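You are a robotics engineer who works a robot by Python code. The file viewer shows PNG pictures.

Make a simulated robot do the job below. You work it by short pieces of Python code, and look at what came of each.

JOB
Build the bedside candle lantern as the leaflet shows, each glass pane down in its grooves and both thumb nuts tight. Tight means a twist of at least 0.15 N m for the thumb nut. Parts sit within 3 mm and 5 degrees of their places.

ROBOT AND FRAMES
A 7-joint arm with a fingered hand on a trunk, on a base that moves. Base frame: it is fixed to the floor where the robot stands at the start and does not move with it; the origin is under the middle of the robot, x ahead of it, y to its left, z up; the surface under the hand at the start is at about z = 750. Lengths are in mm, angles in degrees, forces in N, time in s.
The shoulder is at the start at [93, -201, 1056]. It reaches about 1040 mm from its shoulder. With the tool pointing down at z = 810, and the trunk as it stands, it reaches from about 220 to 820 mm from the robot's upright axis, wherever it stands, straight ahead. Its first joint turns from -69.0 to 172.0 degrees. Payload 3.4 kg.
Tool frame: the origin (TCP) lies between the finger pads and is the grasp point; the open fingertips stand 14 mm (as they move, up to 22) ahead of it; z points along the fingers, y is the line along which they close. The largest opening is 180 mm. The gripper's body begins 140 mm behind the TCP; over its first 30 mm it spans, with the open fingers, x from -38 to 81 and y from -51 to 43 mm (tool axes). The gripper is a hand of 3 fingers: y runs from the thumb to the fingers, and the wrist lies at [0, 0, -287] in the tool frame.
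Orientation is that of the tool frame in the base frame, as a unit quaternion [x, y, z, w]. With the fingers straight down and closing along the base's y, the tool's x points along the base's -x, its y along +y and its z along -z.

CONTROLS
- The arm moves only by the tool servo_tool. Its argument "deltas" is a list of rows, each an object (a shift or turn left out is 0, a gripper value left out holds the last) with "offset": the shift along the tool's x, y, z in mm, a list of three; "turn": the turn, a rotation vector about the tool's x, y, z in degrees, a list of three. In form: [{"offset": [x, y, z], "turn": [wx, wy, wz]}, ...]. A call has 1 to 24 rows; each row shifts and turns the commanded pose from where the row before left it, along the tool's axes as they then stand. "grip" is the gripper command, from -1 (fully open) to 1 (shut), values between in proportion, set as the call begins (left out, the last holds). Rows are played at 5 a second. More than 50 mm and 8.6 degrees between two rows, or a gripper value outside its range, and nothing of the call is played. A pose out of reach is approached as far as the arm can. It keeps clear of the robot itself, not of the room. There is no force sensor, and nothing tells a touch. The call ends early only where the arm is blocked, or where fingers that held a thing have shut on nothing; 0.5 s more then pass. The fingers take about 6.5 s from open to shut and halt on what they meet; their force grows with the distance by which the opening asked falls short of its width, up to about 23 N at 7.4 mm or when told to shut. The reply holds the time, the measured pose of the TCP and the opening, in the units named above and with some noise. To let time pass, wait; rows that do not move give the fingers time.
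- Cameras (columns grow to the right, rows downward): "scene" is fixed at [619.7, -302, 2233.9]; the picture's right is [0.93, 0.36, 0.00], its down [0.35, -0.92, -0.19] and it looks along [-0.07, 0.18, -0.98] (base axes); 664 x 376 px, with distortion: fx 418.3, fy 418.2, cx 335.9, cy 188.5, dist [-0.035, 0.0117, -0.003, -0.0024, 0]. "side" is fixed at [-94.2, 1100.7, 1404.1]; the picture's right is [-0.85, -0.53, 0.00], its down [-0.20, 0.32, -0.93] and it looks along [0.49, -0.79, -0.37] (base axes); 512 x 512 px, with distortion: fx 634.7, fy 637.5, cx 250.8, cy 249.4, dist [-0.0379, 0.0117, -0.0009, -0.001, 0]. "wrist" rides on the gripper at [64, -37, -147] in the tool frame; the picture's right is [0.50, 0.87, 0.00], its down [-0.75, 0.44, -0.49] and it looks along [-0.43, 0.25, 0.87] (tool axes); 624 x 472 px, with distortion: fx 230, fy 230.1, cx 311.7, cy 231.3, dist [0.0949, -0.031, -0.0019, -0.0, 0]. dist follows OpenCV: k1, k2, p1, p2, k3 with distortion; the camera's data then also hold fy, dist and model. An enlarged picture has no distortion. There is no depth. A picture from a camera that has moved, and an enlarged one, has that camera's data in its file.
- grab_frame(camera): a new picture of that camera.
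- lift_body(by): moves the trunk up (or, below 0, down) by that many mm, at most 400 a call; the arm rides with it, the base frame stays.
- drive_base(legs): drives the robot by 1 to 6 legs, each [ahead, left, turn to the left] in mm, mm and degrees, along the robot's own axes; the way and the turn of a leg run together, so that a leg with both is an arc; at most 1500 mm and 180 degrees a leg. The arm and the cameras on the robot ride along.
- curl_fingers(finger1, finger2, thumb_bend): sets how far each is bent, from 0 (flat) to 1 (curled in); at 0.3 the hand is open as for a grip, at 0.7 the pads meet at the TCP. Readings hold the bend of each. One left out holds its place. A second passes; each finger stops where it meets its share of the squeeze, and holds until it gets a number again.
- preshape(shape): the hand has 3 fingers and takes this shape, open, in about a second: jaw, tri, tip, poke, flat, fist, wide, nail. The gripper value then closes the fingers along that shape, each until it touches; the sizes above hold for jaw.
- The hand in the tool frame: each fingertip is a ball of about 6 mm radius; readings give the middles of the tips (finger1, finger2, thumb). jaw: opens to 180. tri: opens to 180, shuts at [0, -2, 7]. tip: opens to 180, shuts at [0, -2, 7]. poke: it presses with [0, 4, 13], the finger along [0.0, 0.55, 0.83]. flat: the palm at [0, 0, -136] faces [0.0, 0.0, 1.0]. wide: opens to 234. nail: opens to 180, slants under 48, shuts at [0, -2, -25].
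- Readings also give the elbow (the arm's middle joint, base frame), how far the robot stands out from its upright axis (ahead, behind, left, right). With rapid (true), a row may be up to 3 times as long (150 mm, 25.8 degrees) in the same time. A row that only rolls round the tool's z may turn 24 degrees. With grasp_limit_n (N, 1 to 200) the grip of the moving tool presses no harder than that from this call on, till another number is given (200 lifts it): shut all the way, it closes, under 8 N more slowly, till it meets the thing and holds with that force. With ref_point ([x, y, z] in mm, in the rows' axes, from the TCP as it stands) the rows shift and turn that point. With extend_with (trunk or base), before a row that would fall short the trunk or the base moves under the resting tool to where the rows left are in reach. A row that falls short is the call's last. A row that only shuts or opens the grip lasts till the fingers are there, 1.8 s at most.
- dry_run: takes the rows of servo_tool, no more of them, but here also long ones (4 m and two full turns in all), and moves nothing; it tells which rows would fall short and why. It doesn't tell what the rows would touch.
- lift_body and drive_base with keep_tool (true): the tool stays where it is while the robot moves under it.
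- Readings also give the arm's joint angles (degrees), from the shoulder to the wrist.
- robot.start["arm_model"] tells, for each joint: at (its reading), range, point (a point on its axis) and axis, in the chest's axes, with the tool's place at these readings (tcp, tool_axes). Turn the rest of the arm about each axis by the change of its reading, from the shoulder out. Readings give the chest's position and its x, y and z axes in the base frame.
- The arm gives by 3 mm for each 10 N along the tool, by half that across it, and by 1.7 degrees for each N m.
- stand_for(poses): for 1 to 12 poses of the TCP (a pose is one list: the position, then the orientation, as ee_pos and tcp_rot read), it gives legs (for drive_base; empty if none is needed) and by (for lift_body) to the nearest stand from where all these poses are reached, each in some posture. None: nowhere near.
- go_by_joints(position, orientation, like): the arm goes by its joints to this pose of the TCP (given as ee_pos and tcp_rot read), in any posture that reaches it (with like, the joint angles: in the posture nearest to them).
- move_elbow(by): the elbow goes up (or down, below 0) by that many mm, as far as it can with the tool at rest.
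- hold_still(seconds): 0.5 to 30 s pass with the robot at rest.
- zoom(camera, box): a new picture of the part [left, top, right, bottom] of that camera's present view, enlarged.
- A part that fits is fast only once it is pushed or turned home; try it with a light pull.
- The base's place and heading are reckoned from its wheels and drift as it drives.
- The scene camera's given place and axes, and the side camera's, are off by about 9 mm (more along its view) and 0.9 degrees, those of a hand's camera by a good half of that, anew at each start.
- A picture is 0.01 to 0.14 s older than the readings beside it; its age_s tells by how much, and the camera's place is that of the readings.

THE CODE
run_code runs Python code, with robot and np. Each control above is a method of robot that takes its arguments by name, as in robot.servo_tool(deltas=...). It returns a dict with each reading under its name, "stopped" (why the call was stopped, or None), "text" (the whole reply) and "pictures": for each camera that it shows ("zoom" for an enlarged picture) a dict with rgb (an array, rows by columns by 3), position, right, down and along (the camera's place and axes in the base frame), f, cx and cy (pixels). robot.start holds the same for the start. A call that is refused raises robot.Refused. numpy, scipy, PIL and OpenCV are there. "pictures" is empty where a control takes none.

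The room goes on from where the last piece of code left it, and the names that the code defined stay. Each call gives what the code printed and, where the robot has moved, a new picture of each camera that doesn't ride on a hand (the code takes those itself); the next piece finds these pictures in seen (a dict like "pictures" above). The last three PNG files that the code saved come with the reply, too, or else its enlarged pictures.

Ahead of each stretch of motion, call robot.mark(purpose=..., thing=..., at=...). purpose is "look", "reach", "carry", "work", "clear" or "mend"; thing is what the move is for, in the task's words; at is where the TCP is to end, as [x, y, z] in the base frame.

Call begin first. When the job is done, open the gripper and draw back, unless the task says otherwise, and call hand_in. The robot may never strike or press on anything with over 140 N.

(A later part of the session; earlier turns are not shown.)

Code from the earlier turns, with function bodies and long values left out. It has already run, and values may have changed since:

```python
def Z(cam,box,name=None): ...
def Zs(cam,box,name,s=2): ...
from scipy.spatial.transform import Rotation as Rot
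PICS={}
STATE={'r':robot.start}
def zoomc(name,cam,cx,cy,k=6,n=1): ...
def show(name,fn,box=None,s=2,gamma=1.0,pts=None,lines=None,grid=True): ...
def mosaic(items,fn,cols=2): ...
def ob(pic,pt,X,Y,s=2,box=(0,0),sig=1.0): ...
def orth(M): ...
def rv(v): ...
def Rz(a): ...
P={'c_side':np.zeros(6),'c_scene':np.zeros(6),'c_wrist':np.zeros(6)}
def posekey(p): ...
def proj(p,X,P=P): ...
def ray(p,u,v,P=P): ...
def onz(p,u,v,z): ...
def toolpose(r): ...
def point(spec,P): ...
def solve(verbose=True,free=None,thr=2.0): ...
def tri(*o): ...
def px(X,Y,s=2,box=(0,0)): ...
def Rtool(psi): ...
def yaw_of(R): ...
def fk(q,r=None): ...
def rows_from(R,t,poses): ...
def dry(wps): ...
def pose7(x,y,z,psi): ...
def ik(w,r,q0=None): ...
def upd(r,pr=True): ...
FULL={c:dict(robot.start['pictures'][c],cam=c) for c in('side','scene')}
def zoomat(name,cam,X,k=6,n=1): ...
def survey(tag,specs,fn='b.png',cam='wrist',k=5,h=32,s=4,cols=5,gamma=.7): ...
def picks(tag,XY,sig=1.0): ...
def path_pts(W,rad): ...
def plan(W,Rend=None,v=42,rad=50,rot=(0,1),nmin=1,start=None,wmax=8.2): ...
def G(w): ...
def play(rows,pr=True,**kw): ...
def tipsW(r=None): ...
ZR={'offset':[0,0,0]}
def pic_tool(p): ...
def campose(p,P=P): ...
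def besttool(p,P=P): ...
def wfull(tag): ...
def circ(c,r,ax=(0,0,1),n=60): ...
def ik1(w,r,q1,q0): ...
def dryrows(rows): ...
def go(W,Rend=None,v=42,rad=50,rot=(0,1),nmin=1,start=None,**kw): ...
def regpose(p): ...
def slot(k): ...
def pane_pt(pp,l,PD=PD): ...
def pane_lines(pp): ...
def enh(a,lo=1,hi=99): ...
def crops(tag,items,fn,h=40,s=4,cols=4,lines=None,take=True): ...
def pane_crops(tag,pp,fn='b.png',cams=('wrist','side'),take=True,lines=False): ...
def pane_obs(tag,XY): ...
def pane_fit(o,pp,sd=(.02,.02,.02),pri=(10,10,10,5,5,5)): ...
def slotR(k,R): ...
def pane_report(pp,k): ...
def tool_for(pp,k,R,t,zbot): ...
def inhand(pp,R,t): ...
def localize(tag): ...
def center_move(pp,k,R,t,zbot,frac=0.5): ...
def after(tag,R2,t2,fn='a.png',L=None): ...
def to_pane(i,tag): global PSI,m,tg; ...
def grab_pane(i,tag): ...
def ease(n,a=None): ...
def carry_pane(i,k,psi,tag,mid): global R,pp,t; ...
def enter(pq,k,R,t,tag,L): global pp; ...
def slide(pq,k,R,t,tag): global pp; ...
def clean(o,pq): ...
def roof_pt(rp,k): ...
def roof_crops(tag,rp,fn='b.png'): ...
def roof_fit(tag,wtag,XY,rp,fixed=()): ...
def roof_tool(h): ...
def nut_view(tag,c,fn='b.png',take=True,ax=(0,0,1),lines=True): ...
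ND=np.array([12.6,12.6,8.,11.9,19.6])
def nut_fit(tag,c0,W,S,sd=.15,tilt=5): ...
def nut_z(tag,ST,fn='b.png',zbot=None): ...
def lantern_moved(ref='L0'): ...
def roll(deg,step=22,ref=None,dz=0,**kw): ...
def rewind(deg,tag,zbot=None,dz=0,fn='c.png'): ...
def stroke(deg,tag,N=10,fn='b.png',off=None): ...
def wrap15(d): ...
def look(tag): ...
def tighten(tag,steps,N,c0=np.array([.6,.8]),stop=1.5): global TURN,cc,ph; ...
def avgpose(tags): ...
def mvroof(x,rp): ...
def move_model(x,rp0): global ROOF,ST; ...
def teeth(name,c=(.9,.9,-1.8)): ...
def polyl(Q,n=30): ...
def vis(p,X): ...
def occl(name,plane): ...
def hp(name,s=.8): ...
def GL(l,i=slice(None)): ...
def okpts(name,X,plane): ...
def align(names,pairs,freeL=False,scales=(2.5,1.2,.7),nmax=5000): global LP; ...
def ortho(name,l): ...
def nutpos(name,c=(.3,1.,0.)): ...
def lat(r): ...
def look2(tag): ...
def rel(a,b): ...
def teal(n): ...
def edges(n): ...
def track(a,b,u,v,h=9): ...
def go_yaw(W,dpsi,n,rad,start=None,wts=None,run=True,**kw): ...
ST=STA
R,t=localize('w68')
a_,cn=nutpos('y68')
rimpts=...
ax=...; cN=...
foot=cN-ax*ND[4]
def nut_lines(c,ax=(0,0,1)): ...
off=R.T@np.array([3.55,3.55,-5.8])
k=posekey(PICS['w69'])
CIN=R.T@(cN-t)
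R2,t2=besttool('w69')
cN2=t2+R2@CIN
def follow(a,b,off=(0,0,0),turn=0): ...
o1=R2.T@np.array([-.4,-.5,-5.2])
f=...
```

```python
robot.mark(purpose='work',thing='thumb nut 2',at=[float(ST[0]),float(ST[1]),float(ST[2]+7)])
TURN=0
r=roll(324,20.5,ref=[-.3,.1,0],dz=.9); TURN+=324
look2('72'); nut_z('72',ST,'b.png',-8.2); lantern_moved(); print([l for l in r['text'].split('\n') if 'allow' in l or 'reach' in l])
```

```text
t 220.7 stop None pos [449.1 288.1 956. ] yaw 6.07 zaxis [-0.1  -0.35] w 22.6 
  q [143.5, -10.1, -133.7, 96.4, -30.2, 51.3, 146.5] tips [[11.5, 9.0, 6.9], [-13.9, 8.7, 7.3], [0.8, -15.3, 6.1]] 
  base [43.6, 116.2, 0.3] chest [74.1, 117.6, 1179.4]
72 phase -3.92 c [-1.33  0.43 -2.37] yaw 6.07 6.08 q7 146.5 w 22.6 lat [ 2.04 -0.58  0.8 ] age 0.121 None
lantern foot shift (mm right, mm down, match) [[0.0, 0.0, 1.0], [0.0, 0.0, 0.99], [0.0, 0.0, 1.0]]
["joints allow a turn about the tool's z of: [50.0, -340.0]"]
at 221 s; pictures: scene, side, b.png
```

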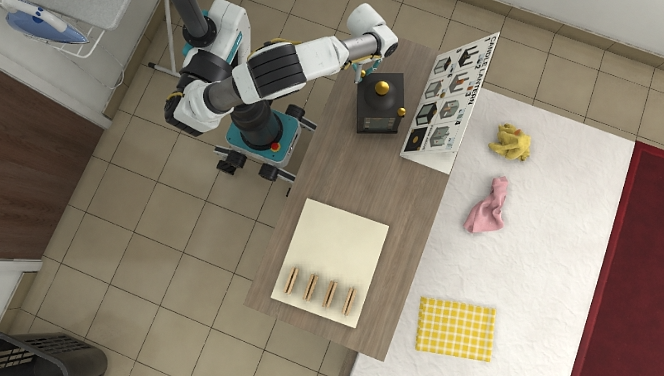

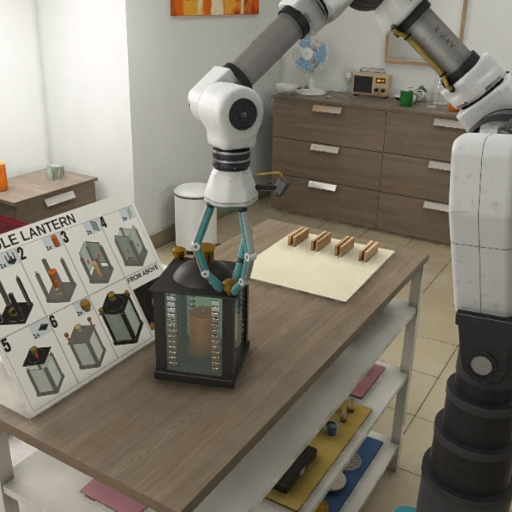

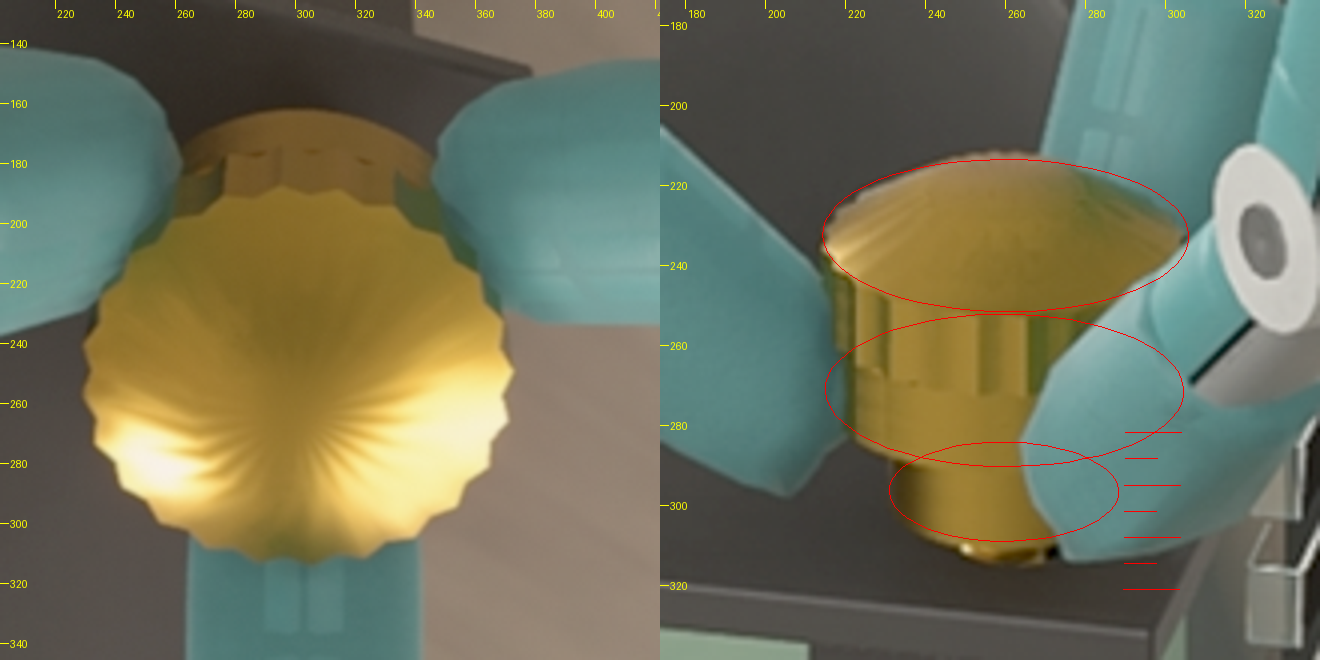

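```python
def rew(deg,tag,zbot):
    play([ZR],grip=G(35),pr=False); r=roll(-deg,23.8); a,c=look2(tag); nut_z(tag,ST,'a.png',zbot); print([l for l in r['text'].split('\n') if 'allow' in l or 'reach' in l]); return a,c
def regrip(c,tag,**kw):
    off=np.clip(c-[.2,1.1,.5],-2.5,2.5)
    play([{'offset':[float(x) for x in off]},ZR,ZR,ZR] if np.linalg.norm(off)>.7 else [ZR],pr=False,**kw); return look2(tag)
a,c=rew(330,'73',-8.6)
if np.abs(c-[.2,1.1,.5]).max()<3.5 and not STATE['r']['stopped']:
    regrip(c,'74s',grip=1,grasp_limit_n=9)
    r=roll(330,22.1,ref=[.3,.3,0],dz=.9); TURN+=330
    look2('74'); nut_z('74',ST,'b.png',-9.5); lantern_moved()
```

```text
t 225.3 stop None pos [450.4 288.1 953. ] yaw -23.90 zaxis [ 0.04 -0.36] w 34.8 
  q [108.2, 2.0, -95.1, 91.0, -76.9, 85.7, -158.3] tips [[19.9, 12.2, 6.5], [-20.0, 11.9, 7.7], [0.4, -23.0, 6.9]] 
  base [43.5, 116.2, 0.3] chest [73.8, 118.2, 1181.1]
73 phase -4.06 c [-0.81  1.04 -2.92] yaw -23.90 -23.99 q7 -158.3 w 34.8 lat [ 0.62 -0.31  0.4 ] age 0.115 None
["joints allow a turn about the tool's z of: [360.0, -10.0]"]
74s phase -3.99 c [ 0.06  0.45 -1.13] yaw -23.90 -23.96 q7 -158.5 w 20.6 lat [-0.73  0.24  1.  ] age 0.104 None
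t 231.1 stop None pos [450.4 287.2 955.3] yaw 5.96 zaxis [-0.1  -0.23] w 20.5 
  q [142.3, -9.4, -132.7, 95.9, -32.2, 52.1, 147.8] tips [[14.8, 7.7, 6.9], [-14.0, 6.9, 7.1], [0.1, -14.9, 7.5]] 
  base [43.6, 116.2, 0.3] chest [74.7, 119.2, 1181.9]
74 phase -5.54 c [ 0.2   0.62 -1.52] yaw 5.96 5.91 q7 147.8 w 20.5 lat [-0.73  1.02  0.1 ] age 0.112 None
lantern foot shift (mm right, mm down, match) [[0.0, 0.0, 1.0], [0.0, 0.0, 1.0], [0.0, 0.0, 1.0]]
at 231 s; pictures: scene, side, a.png, b.png
```

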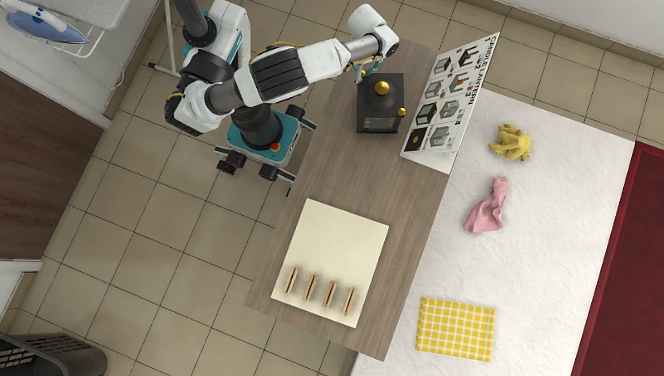

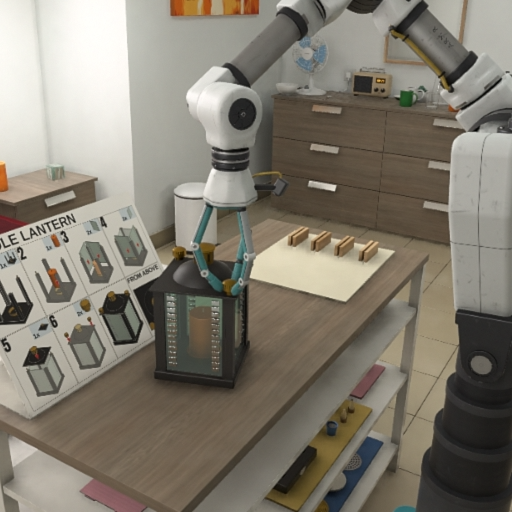

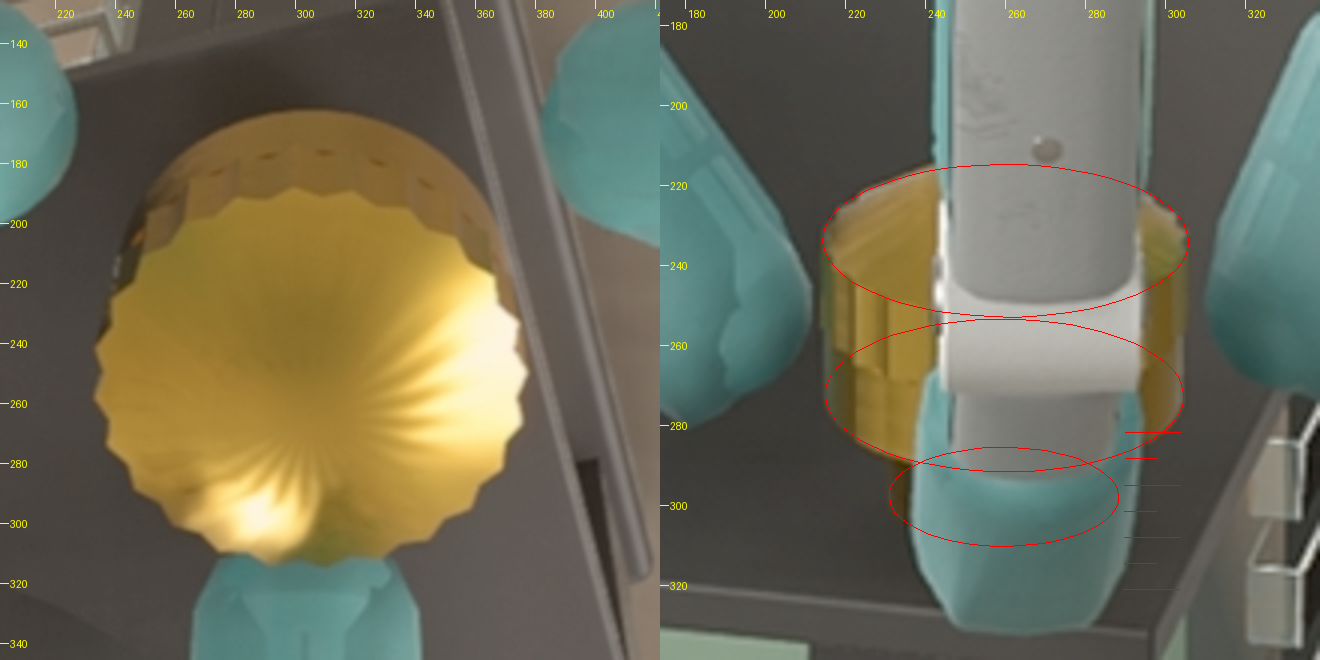

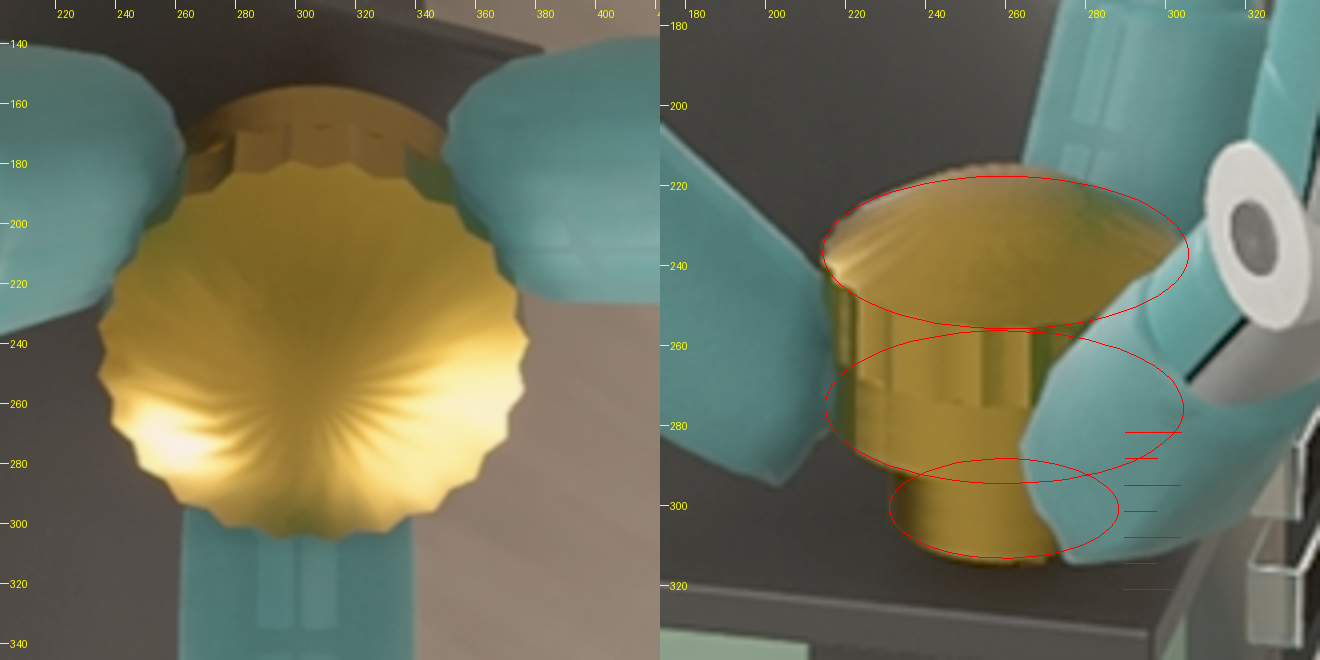

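```python
for tag,zb in(('75',-9.55),('77',-10.45)):
    a,c=rew(330,tag,zb)
    if np.abs(c-[.2,1.1,.5]).max()>3.5 or STATE['r']['stopped']: break
    t_=str(int(tag)+1); a0,_=regrip(c,t_+'s',grip=1,grasp_limit_n=9)
    r=roll(330,22.1,ref=[.3,.3,0],dz=.9); TURN+=330
    a1,c1=look2(t_); nut_z(t_,ST,'b.png',zb-.9); mv=lantern_moved()
    if np.abs(mv[:,:2]).max()>.6 or r['stopped'] or abs(wrap15(a1-a0))>5: break
print(TURN)
```

```text
t 236.4 stop None pos [450.3 286.8 955.4] yaw -23.65 zaxis [ 0.07 -0.25] w 34.2 
  q [108.2, 2.2, -95.1, 91.0, -76.9, 85.7, -158.7] tips [[20.5, 12.4, 7.0], [-20.6, 11.7, 6.4], [0.5, -24.1, 7.0]] 
  base [43.6, 116.2, 0.3] chest [75.1, 118.4, 1179.5]
75 phase -5.35 c [-0.08  1.04 -1.47] yaw -23.65 -23.71 q7 -158.7 w 34.2 lat [0.49 0.17 0.5 ] age 0.108 None
["joints allow a turn about the tool's z of: [360.0, -10.0]"]
76s phase -5.43 c [ 0.67  0.44 -0.33] yaw -23.79 -23.75 q7 -158.7 w 20.3 lat [ 0.39 -0.79 -0.5 ] age 0.096 None
t 241.8 stop None pos [451.6 288.5 955.1] yaw 6.07 zaxis [-0.21 -0.36] w 19.9 
  q [141.8, -9.0, -132.2, 95.7, -33.1, 52.6, 148.4] tips [[14.8, 9.0, 6.6], [-12.8, 8.3, 6.1], [-0.5, -15.8, 7.4]] 
  base [43.5, 116.1, 0.3] chest [74.4, 117.0, 1180.9]
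76 phase -6.70 c [ 0.61  0.58 -0.35] yaw 6.07 6.00 q7 148.4 w 19.9 lat [ 0.39 -0.79 -0.5 ] age 0.121 None
lantern foot shift (mm right, mm down, match) [[0.0, 0.0, 1.0], [0.0, 0.0, 1.0], [0.0, 0.0, 1.0]]
t 246.9 stop None pos [449.3 286.8 954.7] yaw -23.65 zaxis [ 0.2  -0.16] w 33.6 
  q [107.6, 2.2, -94.4, 91.1, -77.7, 86.2, -158.4] tips [[20.8, 12.6, 8.3], [-19.5, 11.8, 7.5], [0.7, -23.4, 7.6]] 
  base [43.6, 116.2, 0.3] chest [74.6, 117.1, 1179.4]
77 phase -6.20 c [0.36 0.78 0.81] yaw -23.65 -23.69 q7 -158.4 w 33.6 lat [ 0.51 -0.47  0.7 ] age 0.1 None
["joints allow a turn about the tool's z of: [360.0, -10.0]"]
78s phase -5.89 c [ 0.02  0.54 -0.27] yaw -23.65 -23.67 q7 -158.4 w 19.7 lat [-0.07 -0.17 -0.2 ] age 0.12 None
t 251.8 stop None pos [449.9 287.4 953.4] yaw 5.84 zaxis [0. 0.] w 21.0 
  q [140.6, -8.4, -131.2, 95.6, -35.2, 52.9, 150.0] tips [[13.9, 8.9, 7.0], [-13.0, 7.7, 7.5], [-0.2, -15.8, 6.4]] 
  base [43.5, 116.2, 0.3] chest [73.9, 117.3, 1179.8]
78 phase 6.63 c [ 0.16  0.66 -1.19] yaw 5.84 5.95 q7 150.0 w 21.0 lat [ 0.76 -0.17 -0.2 ] age 0.112 None
lantern foot shift (mm right, mm down, match) [[0.0, 0.0, 1.0], [0.0, 0.0, 1.0], [0.0, 0.0, 1.0]]
1314
at 252 s; pictures: scene, side, a.png, b.png
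```

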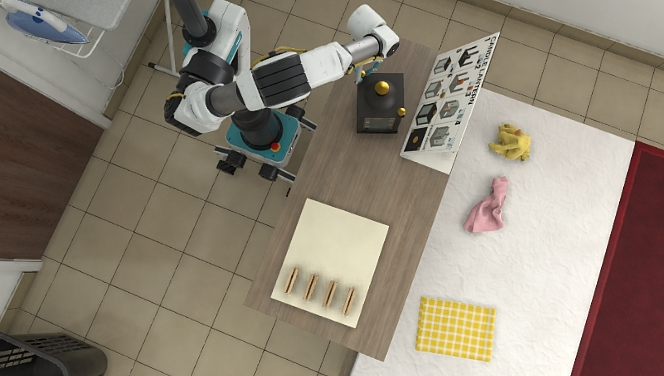

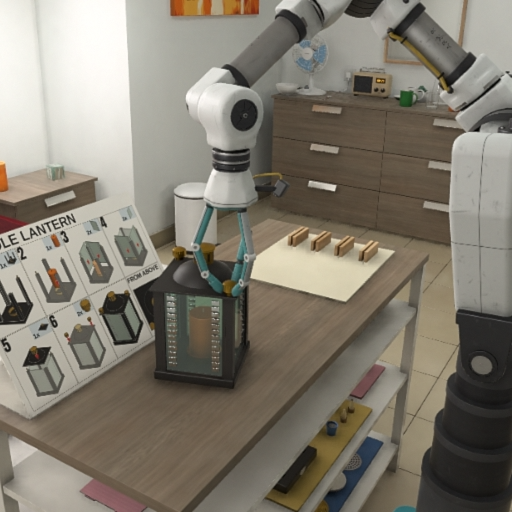

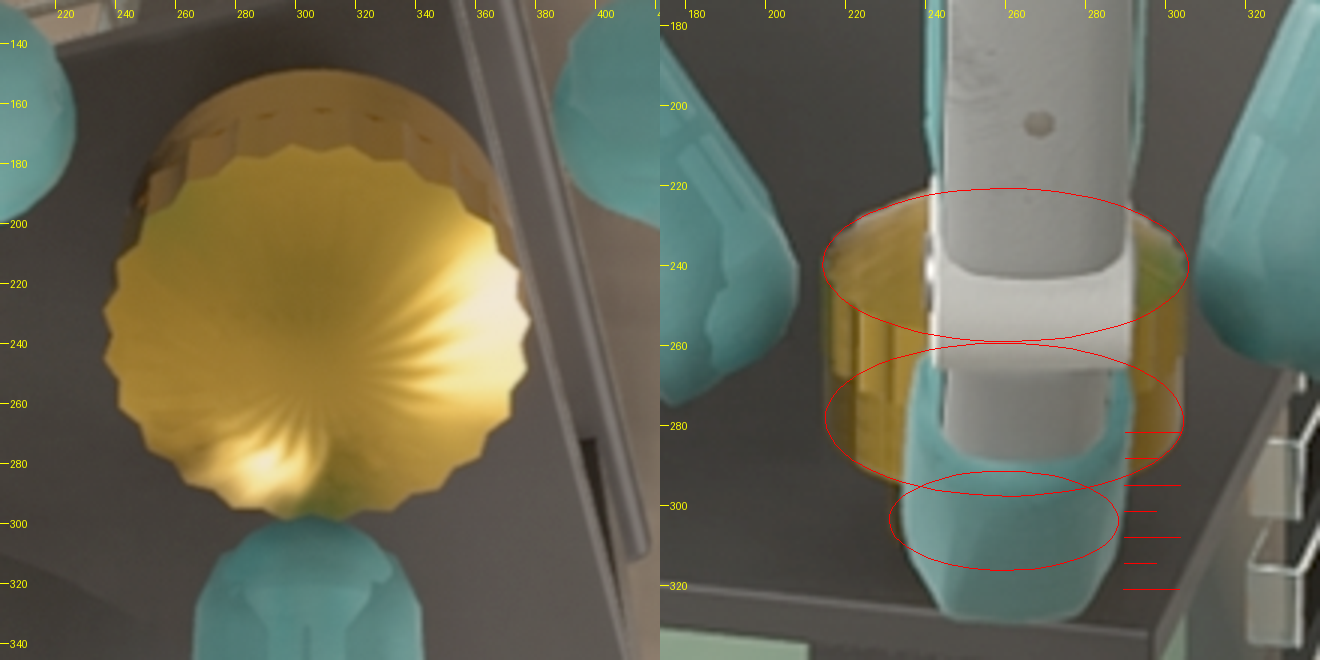

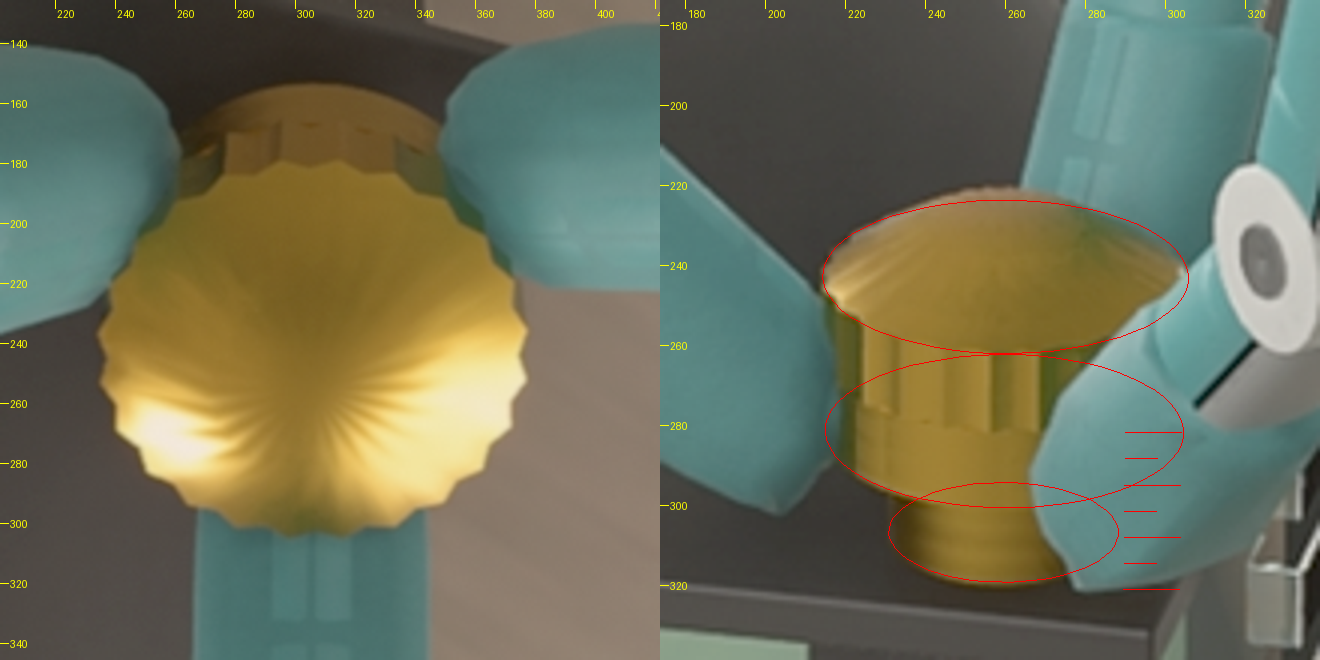

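```python
a,c=rew(330,'79',-11.4)
if np.abs(c-[.2,1.1,.5]).max()<3.5 and not STATE['r']['stopped']:
    a0,_=regrip(c+[0,.3,.5],'80s',grip=G(18),grasp_limit_n=200); print(edges('y80s'))
    r=roll(172,19.2,ref=[.2,.1,0],dz=.48); TURN+=172
    a1,c1=look2('80'); nut_z('80',ST,'b.png',-11.9); mv=lantern_moved(); print(edges('y80'),'lag',wrap15(a0-a1))
```

```text
t 256.6 stop None pos [451.1 288.  953.3] yaw -23.65 zaxis [ 0.07 -0.25] w 34.2 
  q [106.8, 2.3, -93.8, 91.0, -78.3, 86.9, -158.3] tips [[20.9, 12.3, 8.3], [-20.8, 11.7, 7.1], [0.1, -22.9, 6.5]] 
  base [43.5, 116.2, 0.3] chest [74.6, 117.2, 1179.9]
79 phase 7.41 c [0.42 1.02 0.06] yaw -23.65 -23.83 q7 -158.3 w 34.2 lat [0.2  0.27 0.1 ] age 0.09 None
["joints allow a turn about the tool's z of: [360.0, -10.0]"]
80s phase 7.32 c [ 0.69  0.85 -0.78] yaw -23.79 -23.82 q7 -158.2 w 21.7 lat [ 0.11 -1.06  0.5 ] age 0.111 None
[array([144.6, 233.9]), array([138.5, 223.5]), array([262.7, 343.3])]
t 260.8 stop None pos [449.  289.  953.4] yaw 163.90 zaxis [0.15 0.21] w 21.6 
  q [119.7, 0.7, -107.9, 92.1, -64.9, 73.0, 9.8] tips [[14.5, 7.2, 6.5], [-12.4, 9.2, 7.7], [0.5, -15.2, 6.3]] 
  base [43.5, 116.2, 0.3] chest [75.1, 117.9, 1179.2]
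80 phase -2.81 c [ 0.04  1.41 -0.18] yaw 163.90 163.83 q7 9.8 w 21.6 lat [-1.01 -1.77  0.5 ] age 0.101 None
lantern foot shift (mm right, mm down, match) [[0.0, 0.0, 1.0], [0.0, 0.0, 1.0], [0.0, 0.0, 1.0]]
[array([144.5, 232.5]), array([129. , 219.9]), array([274.1, 353.9])] lag -4.87672994948268
at 261 s; pictures: scene, side, a.png, b.png
```

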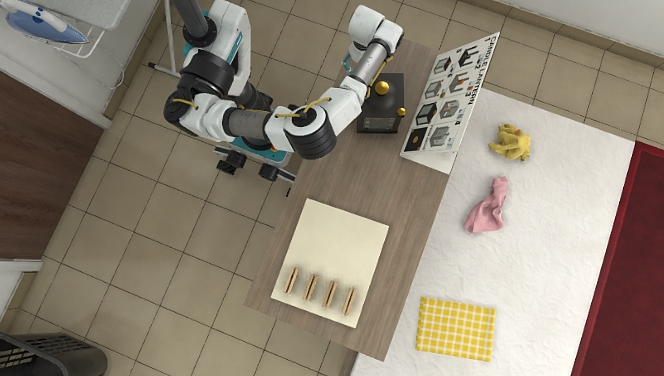

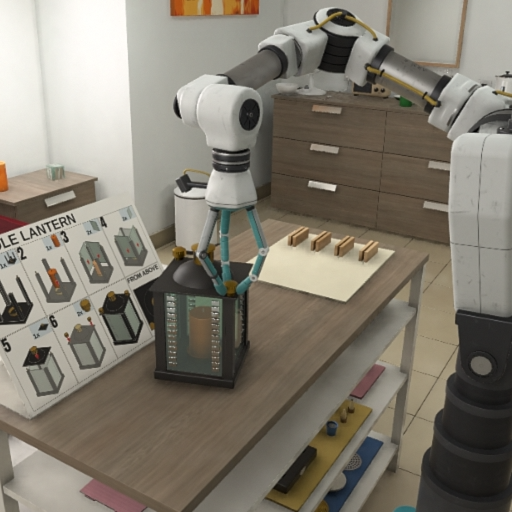

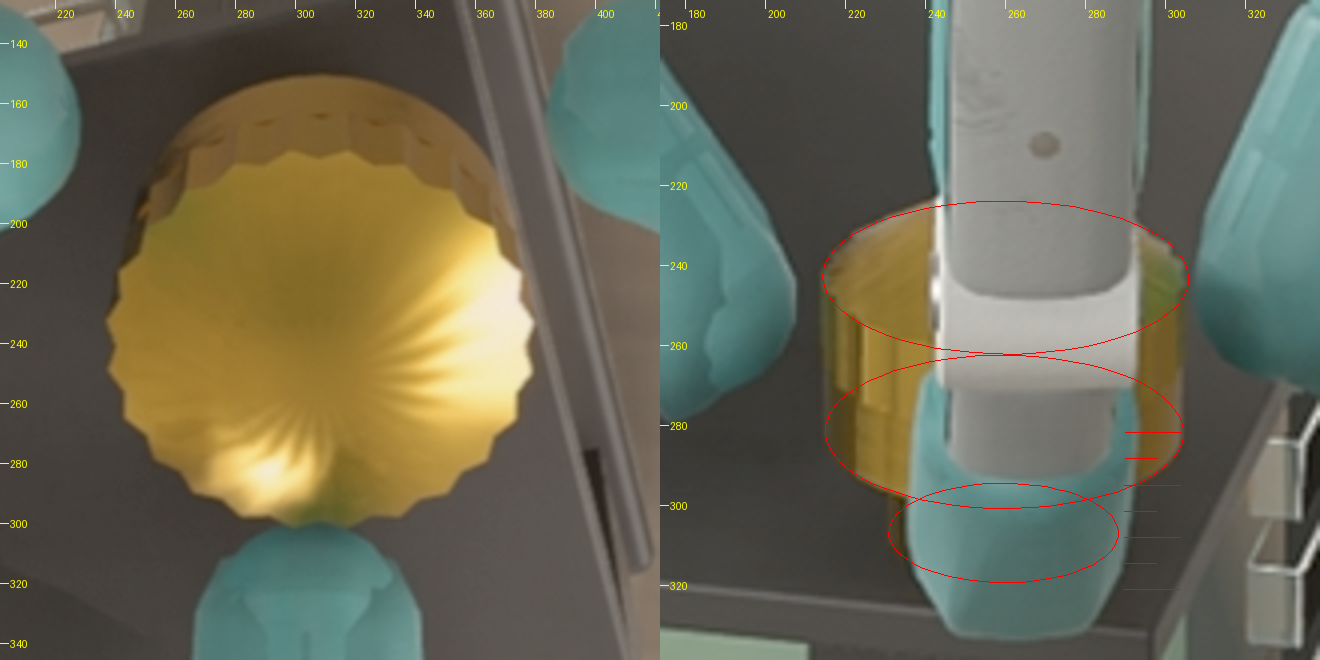

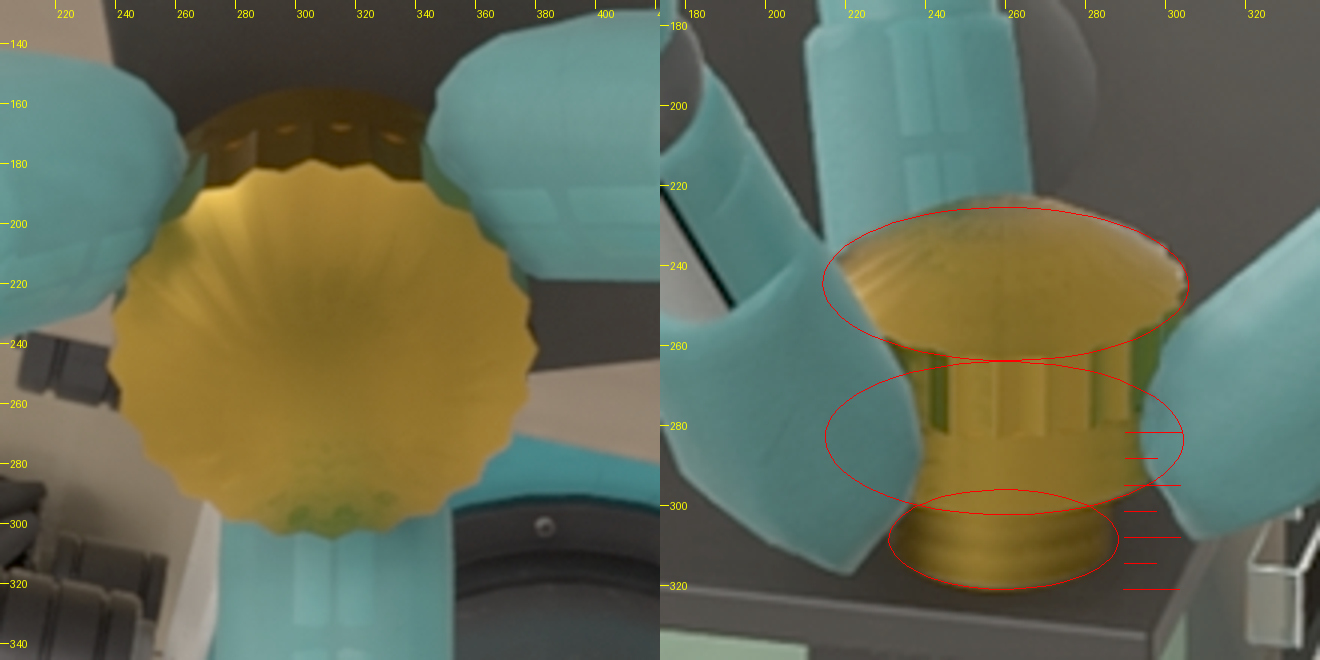

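```python
PH=[a1,c1]
def step(tag,rows,**kw):
    global TURN
    y0=yaw_of(pic_tool(FULL['wrist'])[0]); r=play(rows,pr=False,**kw); a,c=look2(tag); dy=(y0-yaw_of(pic_tool(FULL['wrist'])[0])+180)%360-180
    lag=(PH[0]-a+2.5)%15-2.5; PH[:]=a,c; mv=lantern_moved(); TURN+=dy
    print('    hand %.2f lag %.2f nut %.2f'%(dy,lag,dy-lag),edges('y'+tag),r['fingertips']); return dy-lag,(np.abs(mv[:,:2]).max()>.6 or bool(r['stopped']) or np.linalg.norm(c[:2]-[.2,1.1])>1.6)
for i in range(7):
    d,bad=step(f'81_{i}',([ZR] if i==0 else [])+[{'turn':[0,0,5.5]}]*2,grip=G(14))
    if bad or d<3: break
nut_z('81',ST,'b.png',-12.05)
```

```text
81_0 phase 5.95 c [-1.08  1.35 -0.83] yaw 153.18 153.17 q7 19.8 w 21.9 lat [-2.   -1.16 -0.2 ] age 0.104 None
lantern foot shift (mm right, mm down, match) [[0.0, 0.0, 1.0], [0.0, 0.0, 1.0], [0.0, 0.0, 1.0]]
    hand 10.66 lag 6.25 nut 4.41 [array([146.4, 236.9]), array([129.4, 221.5, 256.8]), array([272.6, 373.8])] [[13.7, 5.6, 5.8], [-13.1, 8.9, 5.9], [-0.2, -13.6, 5.7]]
81_1 phase -7.21 c [-1.79  1.11 -0.94] yaw 142.30 142.21 q7 29.6 w 21.9 lat [-2.01  0.5  -0.2 ] age 0.106 None
lantern foot shift (mm right, mm down, match) [[0.0, 0.0, 1.0], [0.0, 0.0, 0.99], [0.0, 0.0, 1.0]]
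    hand 10.96 lag -1.85 nut 12.80 [array([144.9, 236.1]), array([136.3, 226.2]), array([267.1, 345.2])] [[13.2, 5.3, 6.9], [-14.0, 7.5, 6.0], [-0.2, -13.6, 5.7]]
at 263 s; pictures: scene, side, b.png
```

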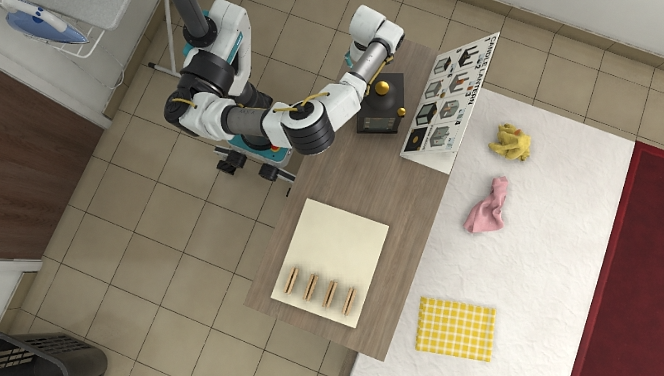

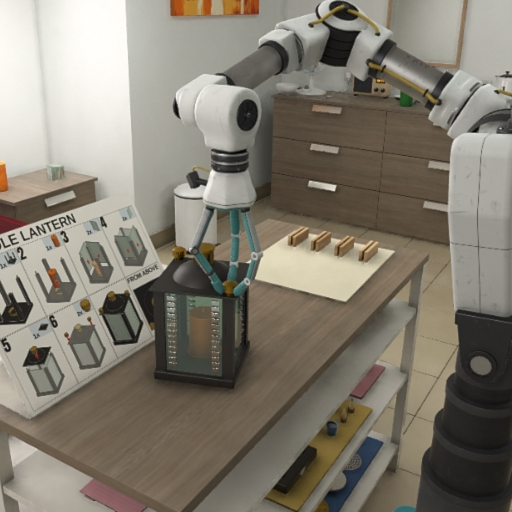

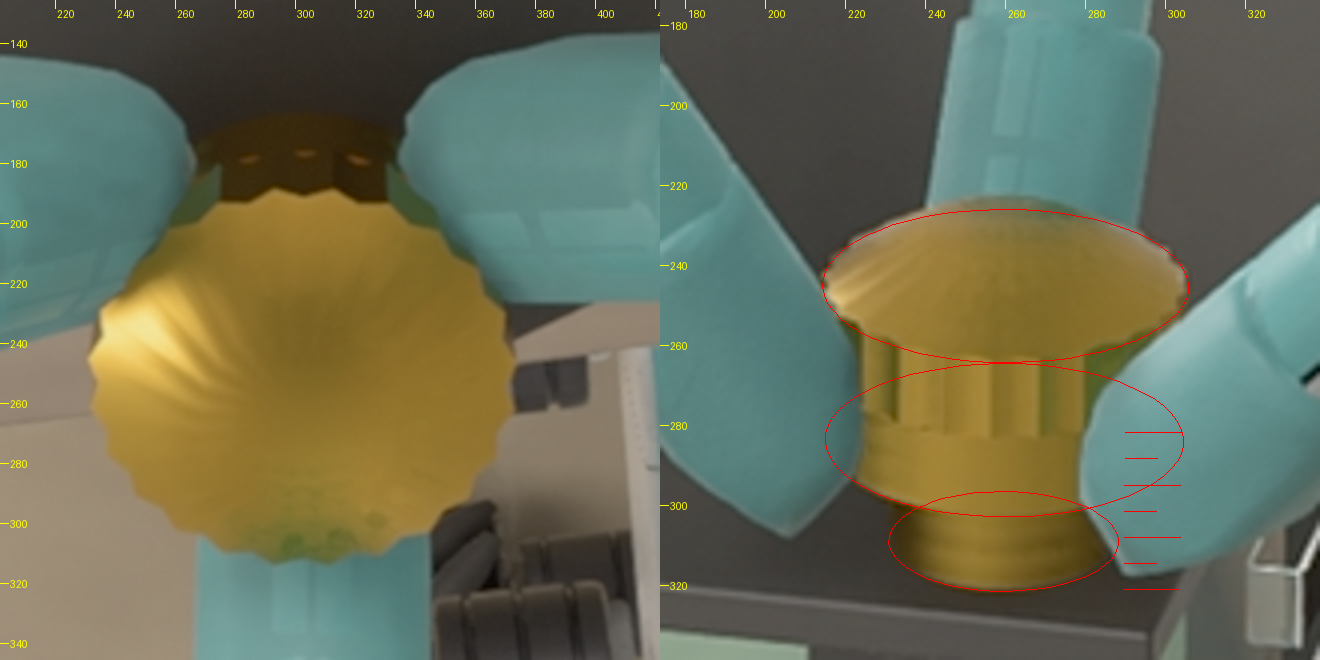

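```python
def step(tag,rows,**kw):
    global TURN
    y0=yaw_of(pic_tool(FULL['wrist'])[0]); r=play(rows,pr=False,**kw); a,c=look2(tag); dy=(y0-yaw_of(pic_tool(FULL['wrist'])[0])+180)%360-180
    lag=(PH[0]-a+2.5)%15-2.5; PH[:]=a,c; mv=lantern_moved(); TURN+=dy; zoomat('z'+tag,'side',ST+[0,0,4],6,4)
    print('    hand %.2f lag %.2f nut %.2f'%(dy,lag,dy-lag),edges('y'+tag),r['fingertips']); return dy-lag,(np.abs(mv[:,:2]).max()>.6 or bool(r['stopped']) or np.linalg.norm(c[:2]-[.2,1.1])>2.9 or min(q[2] for q in r['fingertips'])<4.2 or c[2]>.6)
done=[]
for i in range(4):
    d,bad=step(f'82_{i}',[{'turn':[0,0,5.]}]*2); done.append(f'82_{i}')
    if bad or d<2.5: break
mosaic([('y'+n_,dict(box=[182,106,442,366],s=1.6,gamma=.7)) for n_ in done]+[('z'+n_,dict(box=[156,156,364,364],s=2,gamma=.7)) for n_ in done],'b.png',len(done))
```

```text
82_0 phase 6.98 c [-1.77  1.27 -0.92] yaw 132.61 132.49 q7 39.0 w 22.0 lat [-2.01  0.51 -0.2 ] age 0.092 None
lantern foot shift (mm right, mm down, match) [[0.0, 0.0, 1.0], [0.0, 0.0, 1.0], [0.0, 0.0, 1.0]]
    hand 9.72 lag 0.82 nut 8.90 [array([145.4, 236.9]), array([137.7, 227.3]), array([267.3, 344.2])] [[13.2, 5.3, 6.9], [-13.5, 7.2, 6.3], [-0.2, -13.6, 5.7]]
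82_1 phase 5.49 c [-1.49  1.27 -1.1 ] yaw 122.77 122.78 q7 48.3 w 22.0 lat [-2.01 -0.3  -0.2 ] age 0.094 None
lantern foot shift (mm right, mm down, match) [[0.0, 0.0, 1.0], [0.0, 0.0, 1.0], [0.0, 0.0, 1.0]]
    hand 9.72 lag 1.48 nut 8.23 [array([145.7, 237.1]), array([136.9, 225.8]), array([268.1, 344.8])] [[13.2, 5.3, 6.9], [-12.9, 7.8, 6.5], [-0.2, -13.6, 5.7]]
82_2 phase 3.16 c [-1.5   1.31 -1.04] yaw 112.84 112.70 q7 57.6 w 21.8 lat [-2.01 -2.12 -0.2 ] age 0.113 None
lantern foot shift (mm right, mm down, match) [[0.0, 0.0, 1.0], [0.0, 0.0, 1.0], [0.0, 0.0, 1.0]]
    hand 10.07 lag 2.33 nut 7.74 [array([145.9, 237. ]), array([136.2, 225.2]), array([268.4, 345.4])] [[13.2, 5.3, 6.9], [-12.9, 9.9, 6.2], [-0.2, -13.6, 5.7]]
82_3 phase -3.43 c [-1.65  1.27 -1.25] yaw 102.59 102.56 q7 66.8 w 21.8 lat [-2.01 -2.12 -0.2 ] age 0.099 None
lantern foot shift (mm right, mm down, match) [[0.0, 0.0, 1.0], [0.0, 0.0, 1.0], [0.0, 0.0, 1.0]]
    hand 10.14 lag 6.59 nut 3.55 [array([146.1, 237.3]), array([132.8, 222.5]), array([269.7, 346.4])] [[13.2, 5.3, 6.9], [-12.9, 9.9, 6.2], [-0.2, -13.6, 5.7]]
at 267 s; pictures: scene, side, b.png
```

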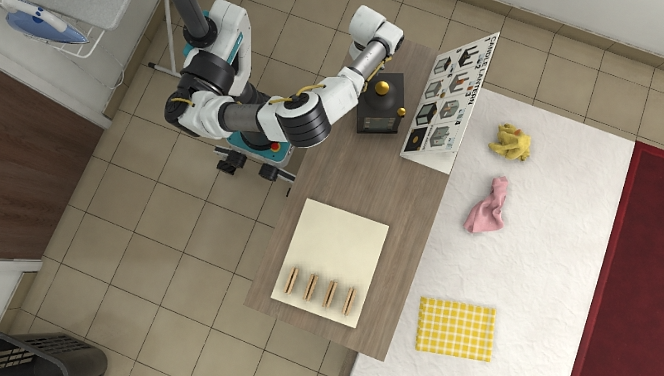

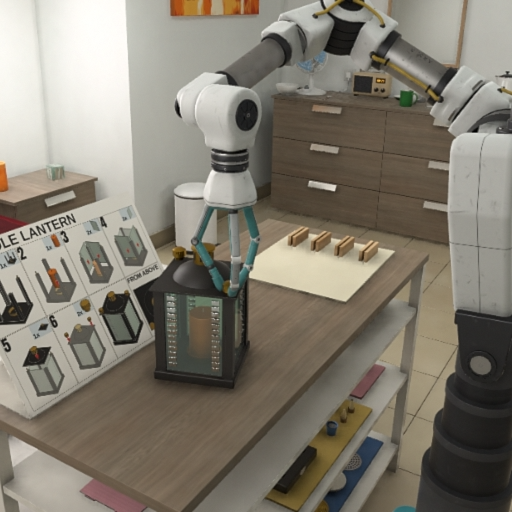

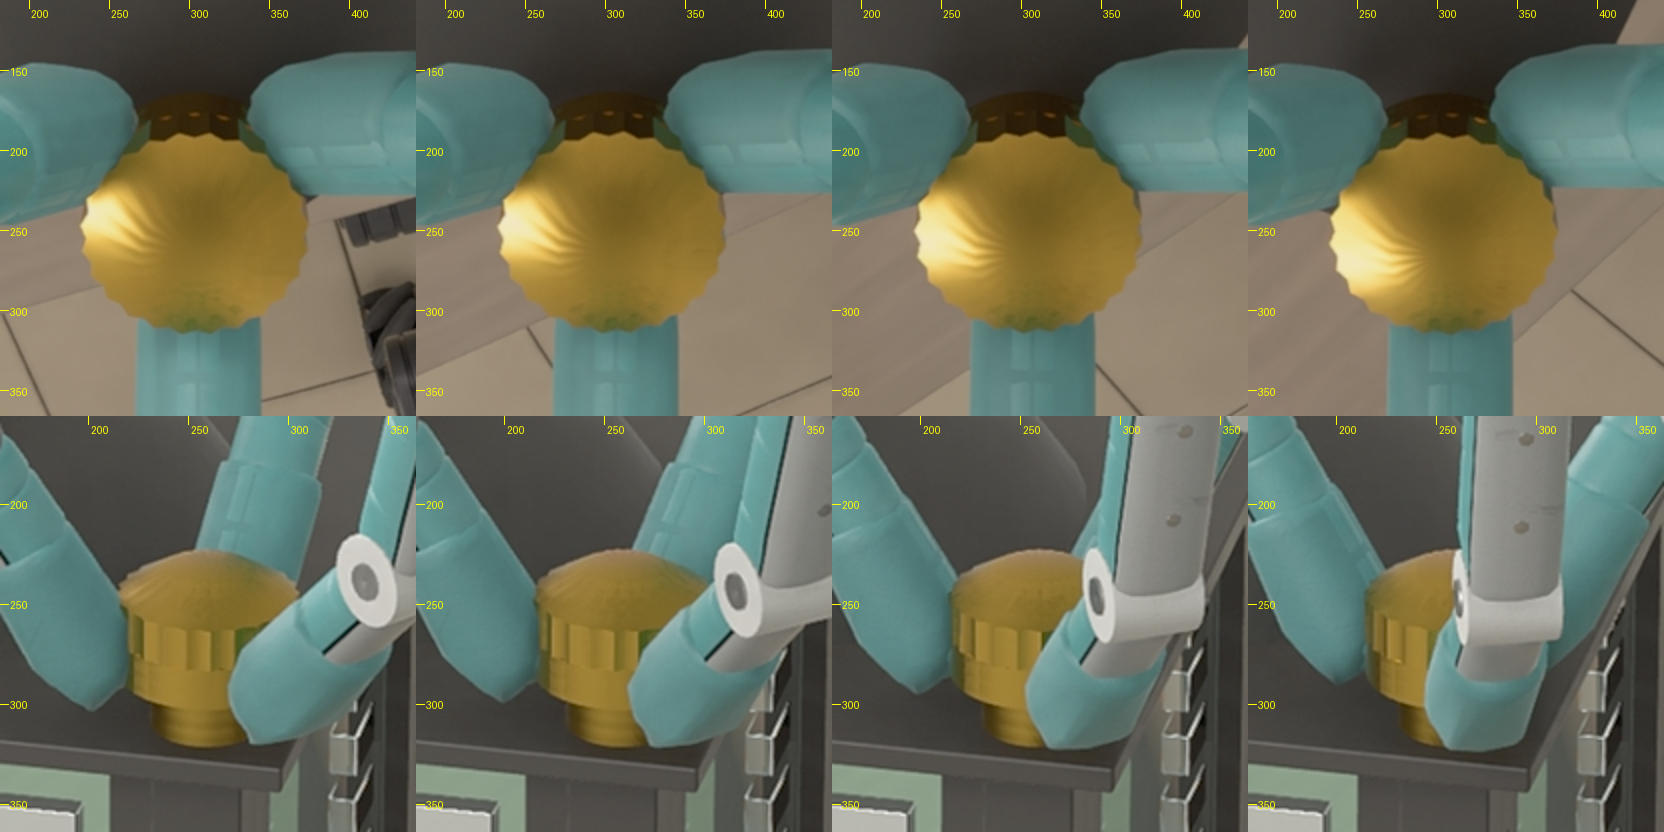

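```python
step('83',[{'turn':[0,0,9.]}]*2)
mosaic([('y83',dict(box=[182,106,442,366],s=2,gamma=.7)),('z83',dict(box=[156,156,364,364],s=2.5,gamma=.7))],'b.png')
```

```text
83 phase -0.68 c [-1.46  1.3  -1.28] yaw 84.89 85.01 q7 82.5 w 21.7 lat [-5.06 -2.88 -0.2 ] age 0.101 None
lantern foot shift (mm right, mm down, match) [[-0.19, -0.1, 1.0], [-0.19, 0.1, 0.99], [0.1, 0.1, 1.0]]
    hand 17.55 lag 12.25 nut 5.30 [array([146.3, 238.6]), array([124.3, 213.1]), array([282.7, 359.8])] [[14.8, 2.7, 6.1], [-11.9, 10.2, 5.7], [-0.2, -13.6, 5.7]]
at 268 s; pictures: scene, side, b.png
```

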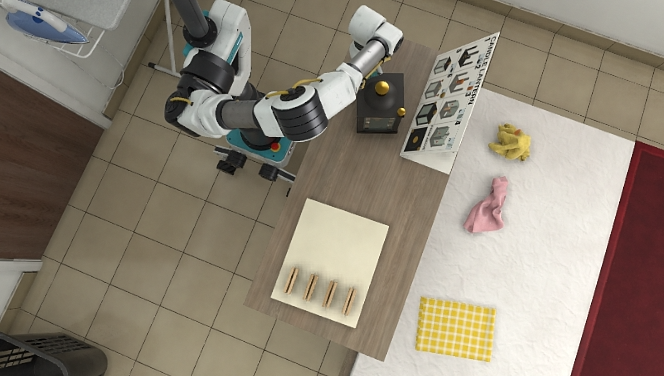

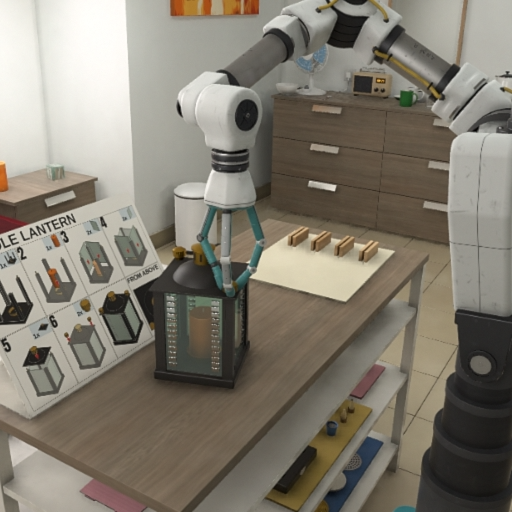

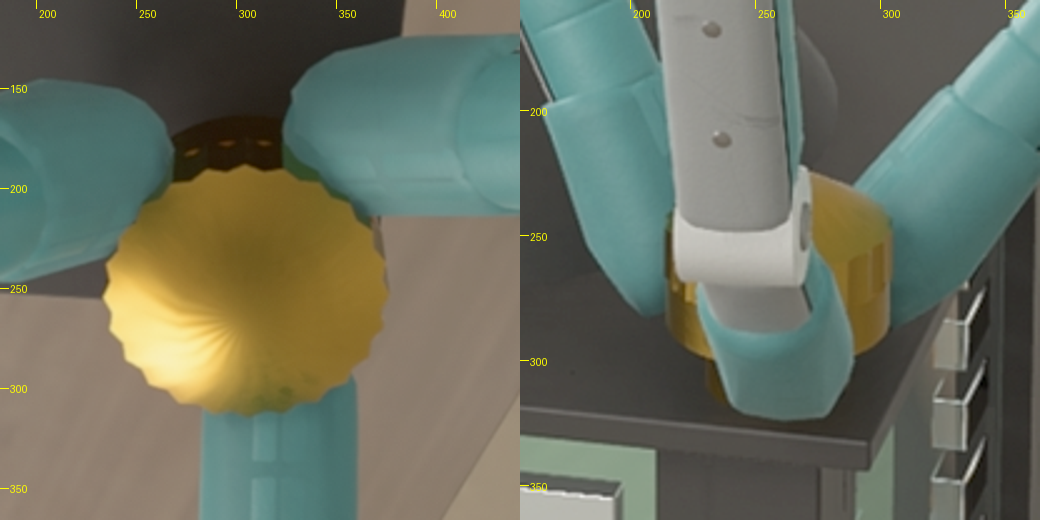

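```python
robot.mark(purpose='clear',thing='thumb nut 2',at=[float(ST[0]),float(ST[1]),1030.])
play([ZR],grip=G(40))
look2('84'); lantern_moved(); nut_z('84',ST,'b.png',-12.05); rel('w83','w84')
for n_ in ['79','80s','80','81_0','81_1','82_0','82_1','82_2','82_3','83','84']:
    print(n_,'nut angle mod 15: %.2f'%((nutpos('y'+n_)[0]-yaw_of(besttool('w'+n_)[0]))%15))
```

```text
t 269.9 stop None pos [450.9 287.7 950.7] yaw 84.41 zaxis [-0.08 -0.08] w 41.3 
  q [129.0, -2.5, -118.5, 92.9, -53.1, 63.8, 83.0] tips [[22.8, 12.8, 6.8], [-23.0, 12.6, 7.4], [-0.4, -25.9, 6.9]] 
  base [43.5, 116.2, 0.3] chest [73.9, 117.4, 1180.2]
84 phase -2.29 c [-0.64  0.9  -0.44] yaw 84.41 84.36 q7 83.0 w 41.3 lat [-0.32  0.59 -0.4 ] age 0.116 None
lantern foot shift (mm right, mm down, match) [[-0.19, -0.1, 1.0], [-0.19, 0.1, 0.99], [0.1, 0.1, 1.0]]
rms 1.1098953174998927 [-9.  0. 20.] [(8000, 7480)]
w83 w84 turn [-0.025, -0.208, 0.703] shift [-0.41 -0.09 -1.  ]
79 nut angle mod 15: 1.17
80s nut angle mod 15: 1.12
80 nut angle mod 15: 13.30
81_0 nut angle mod 15: 2.77
81_1 nut angle mod 15: 0.54
82_0 nut angle mod 15: 9.42
82_1 nut angle mod 15: 2.72
82_2 nut angle mod 15: 10.39
82_3 nut angle mod 15: 13.99
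83 nut angle mod 15: 4.37
84 nut angle mod 15: 3.47
at 270 s; pictures: scene, side, b.png
```

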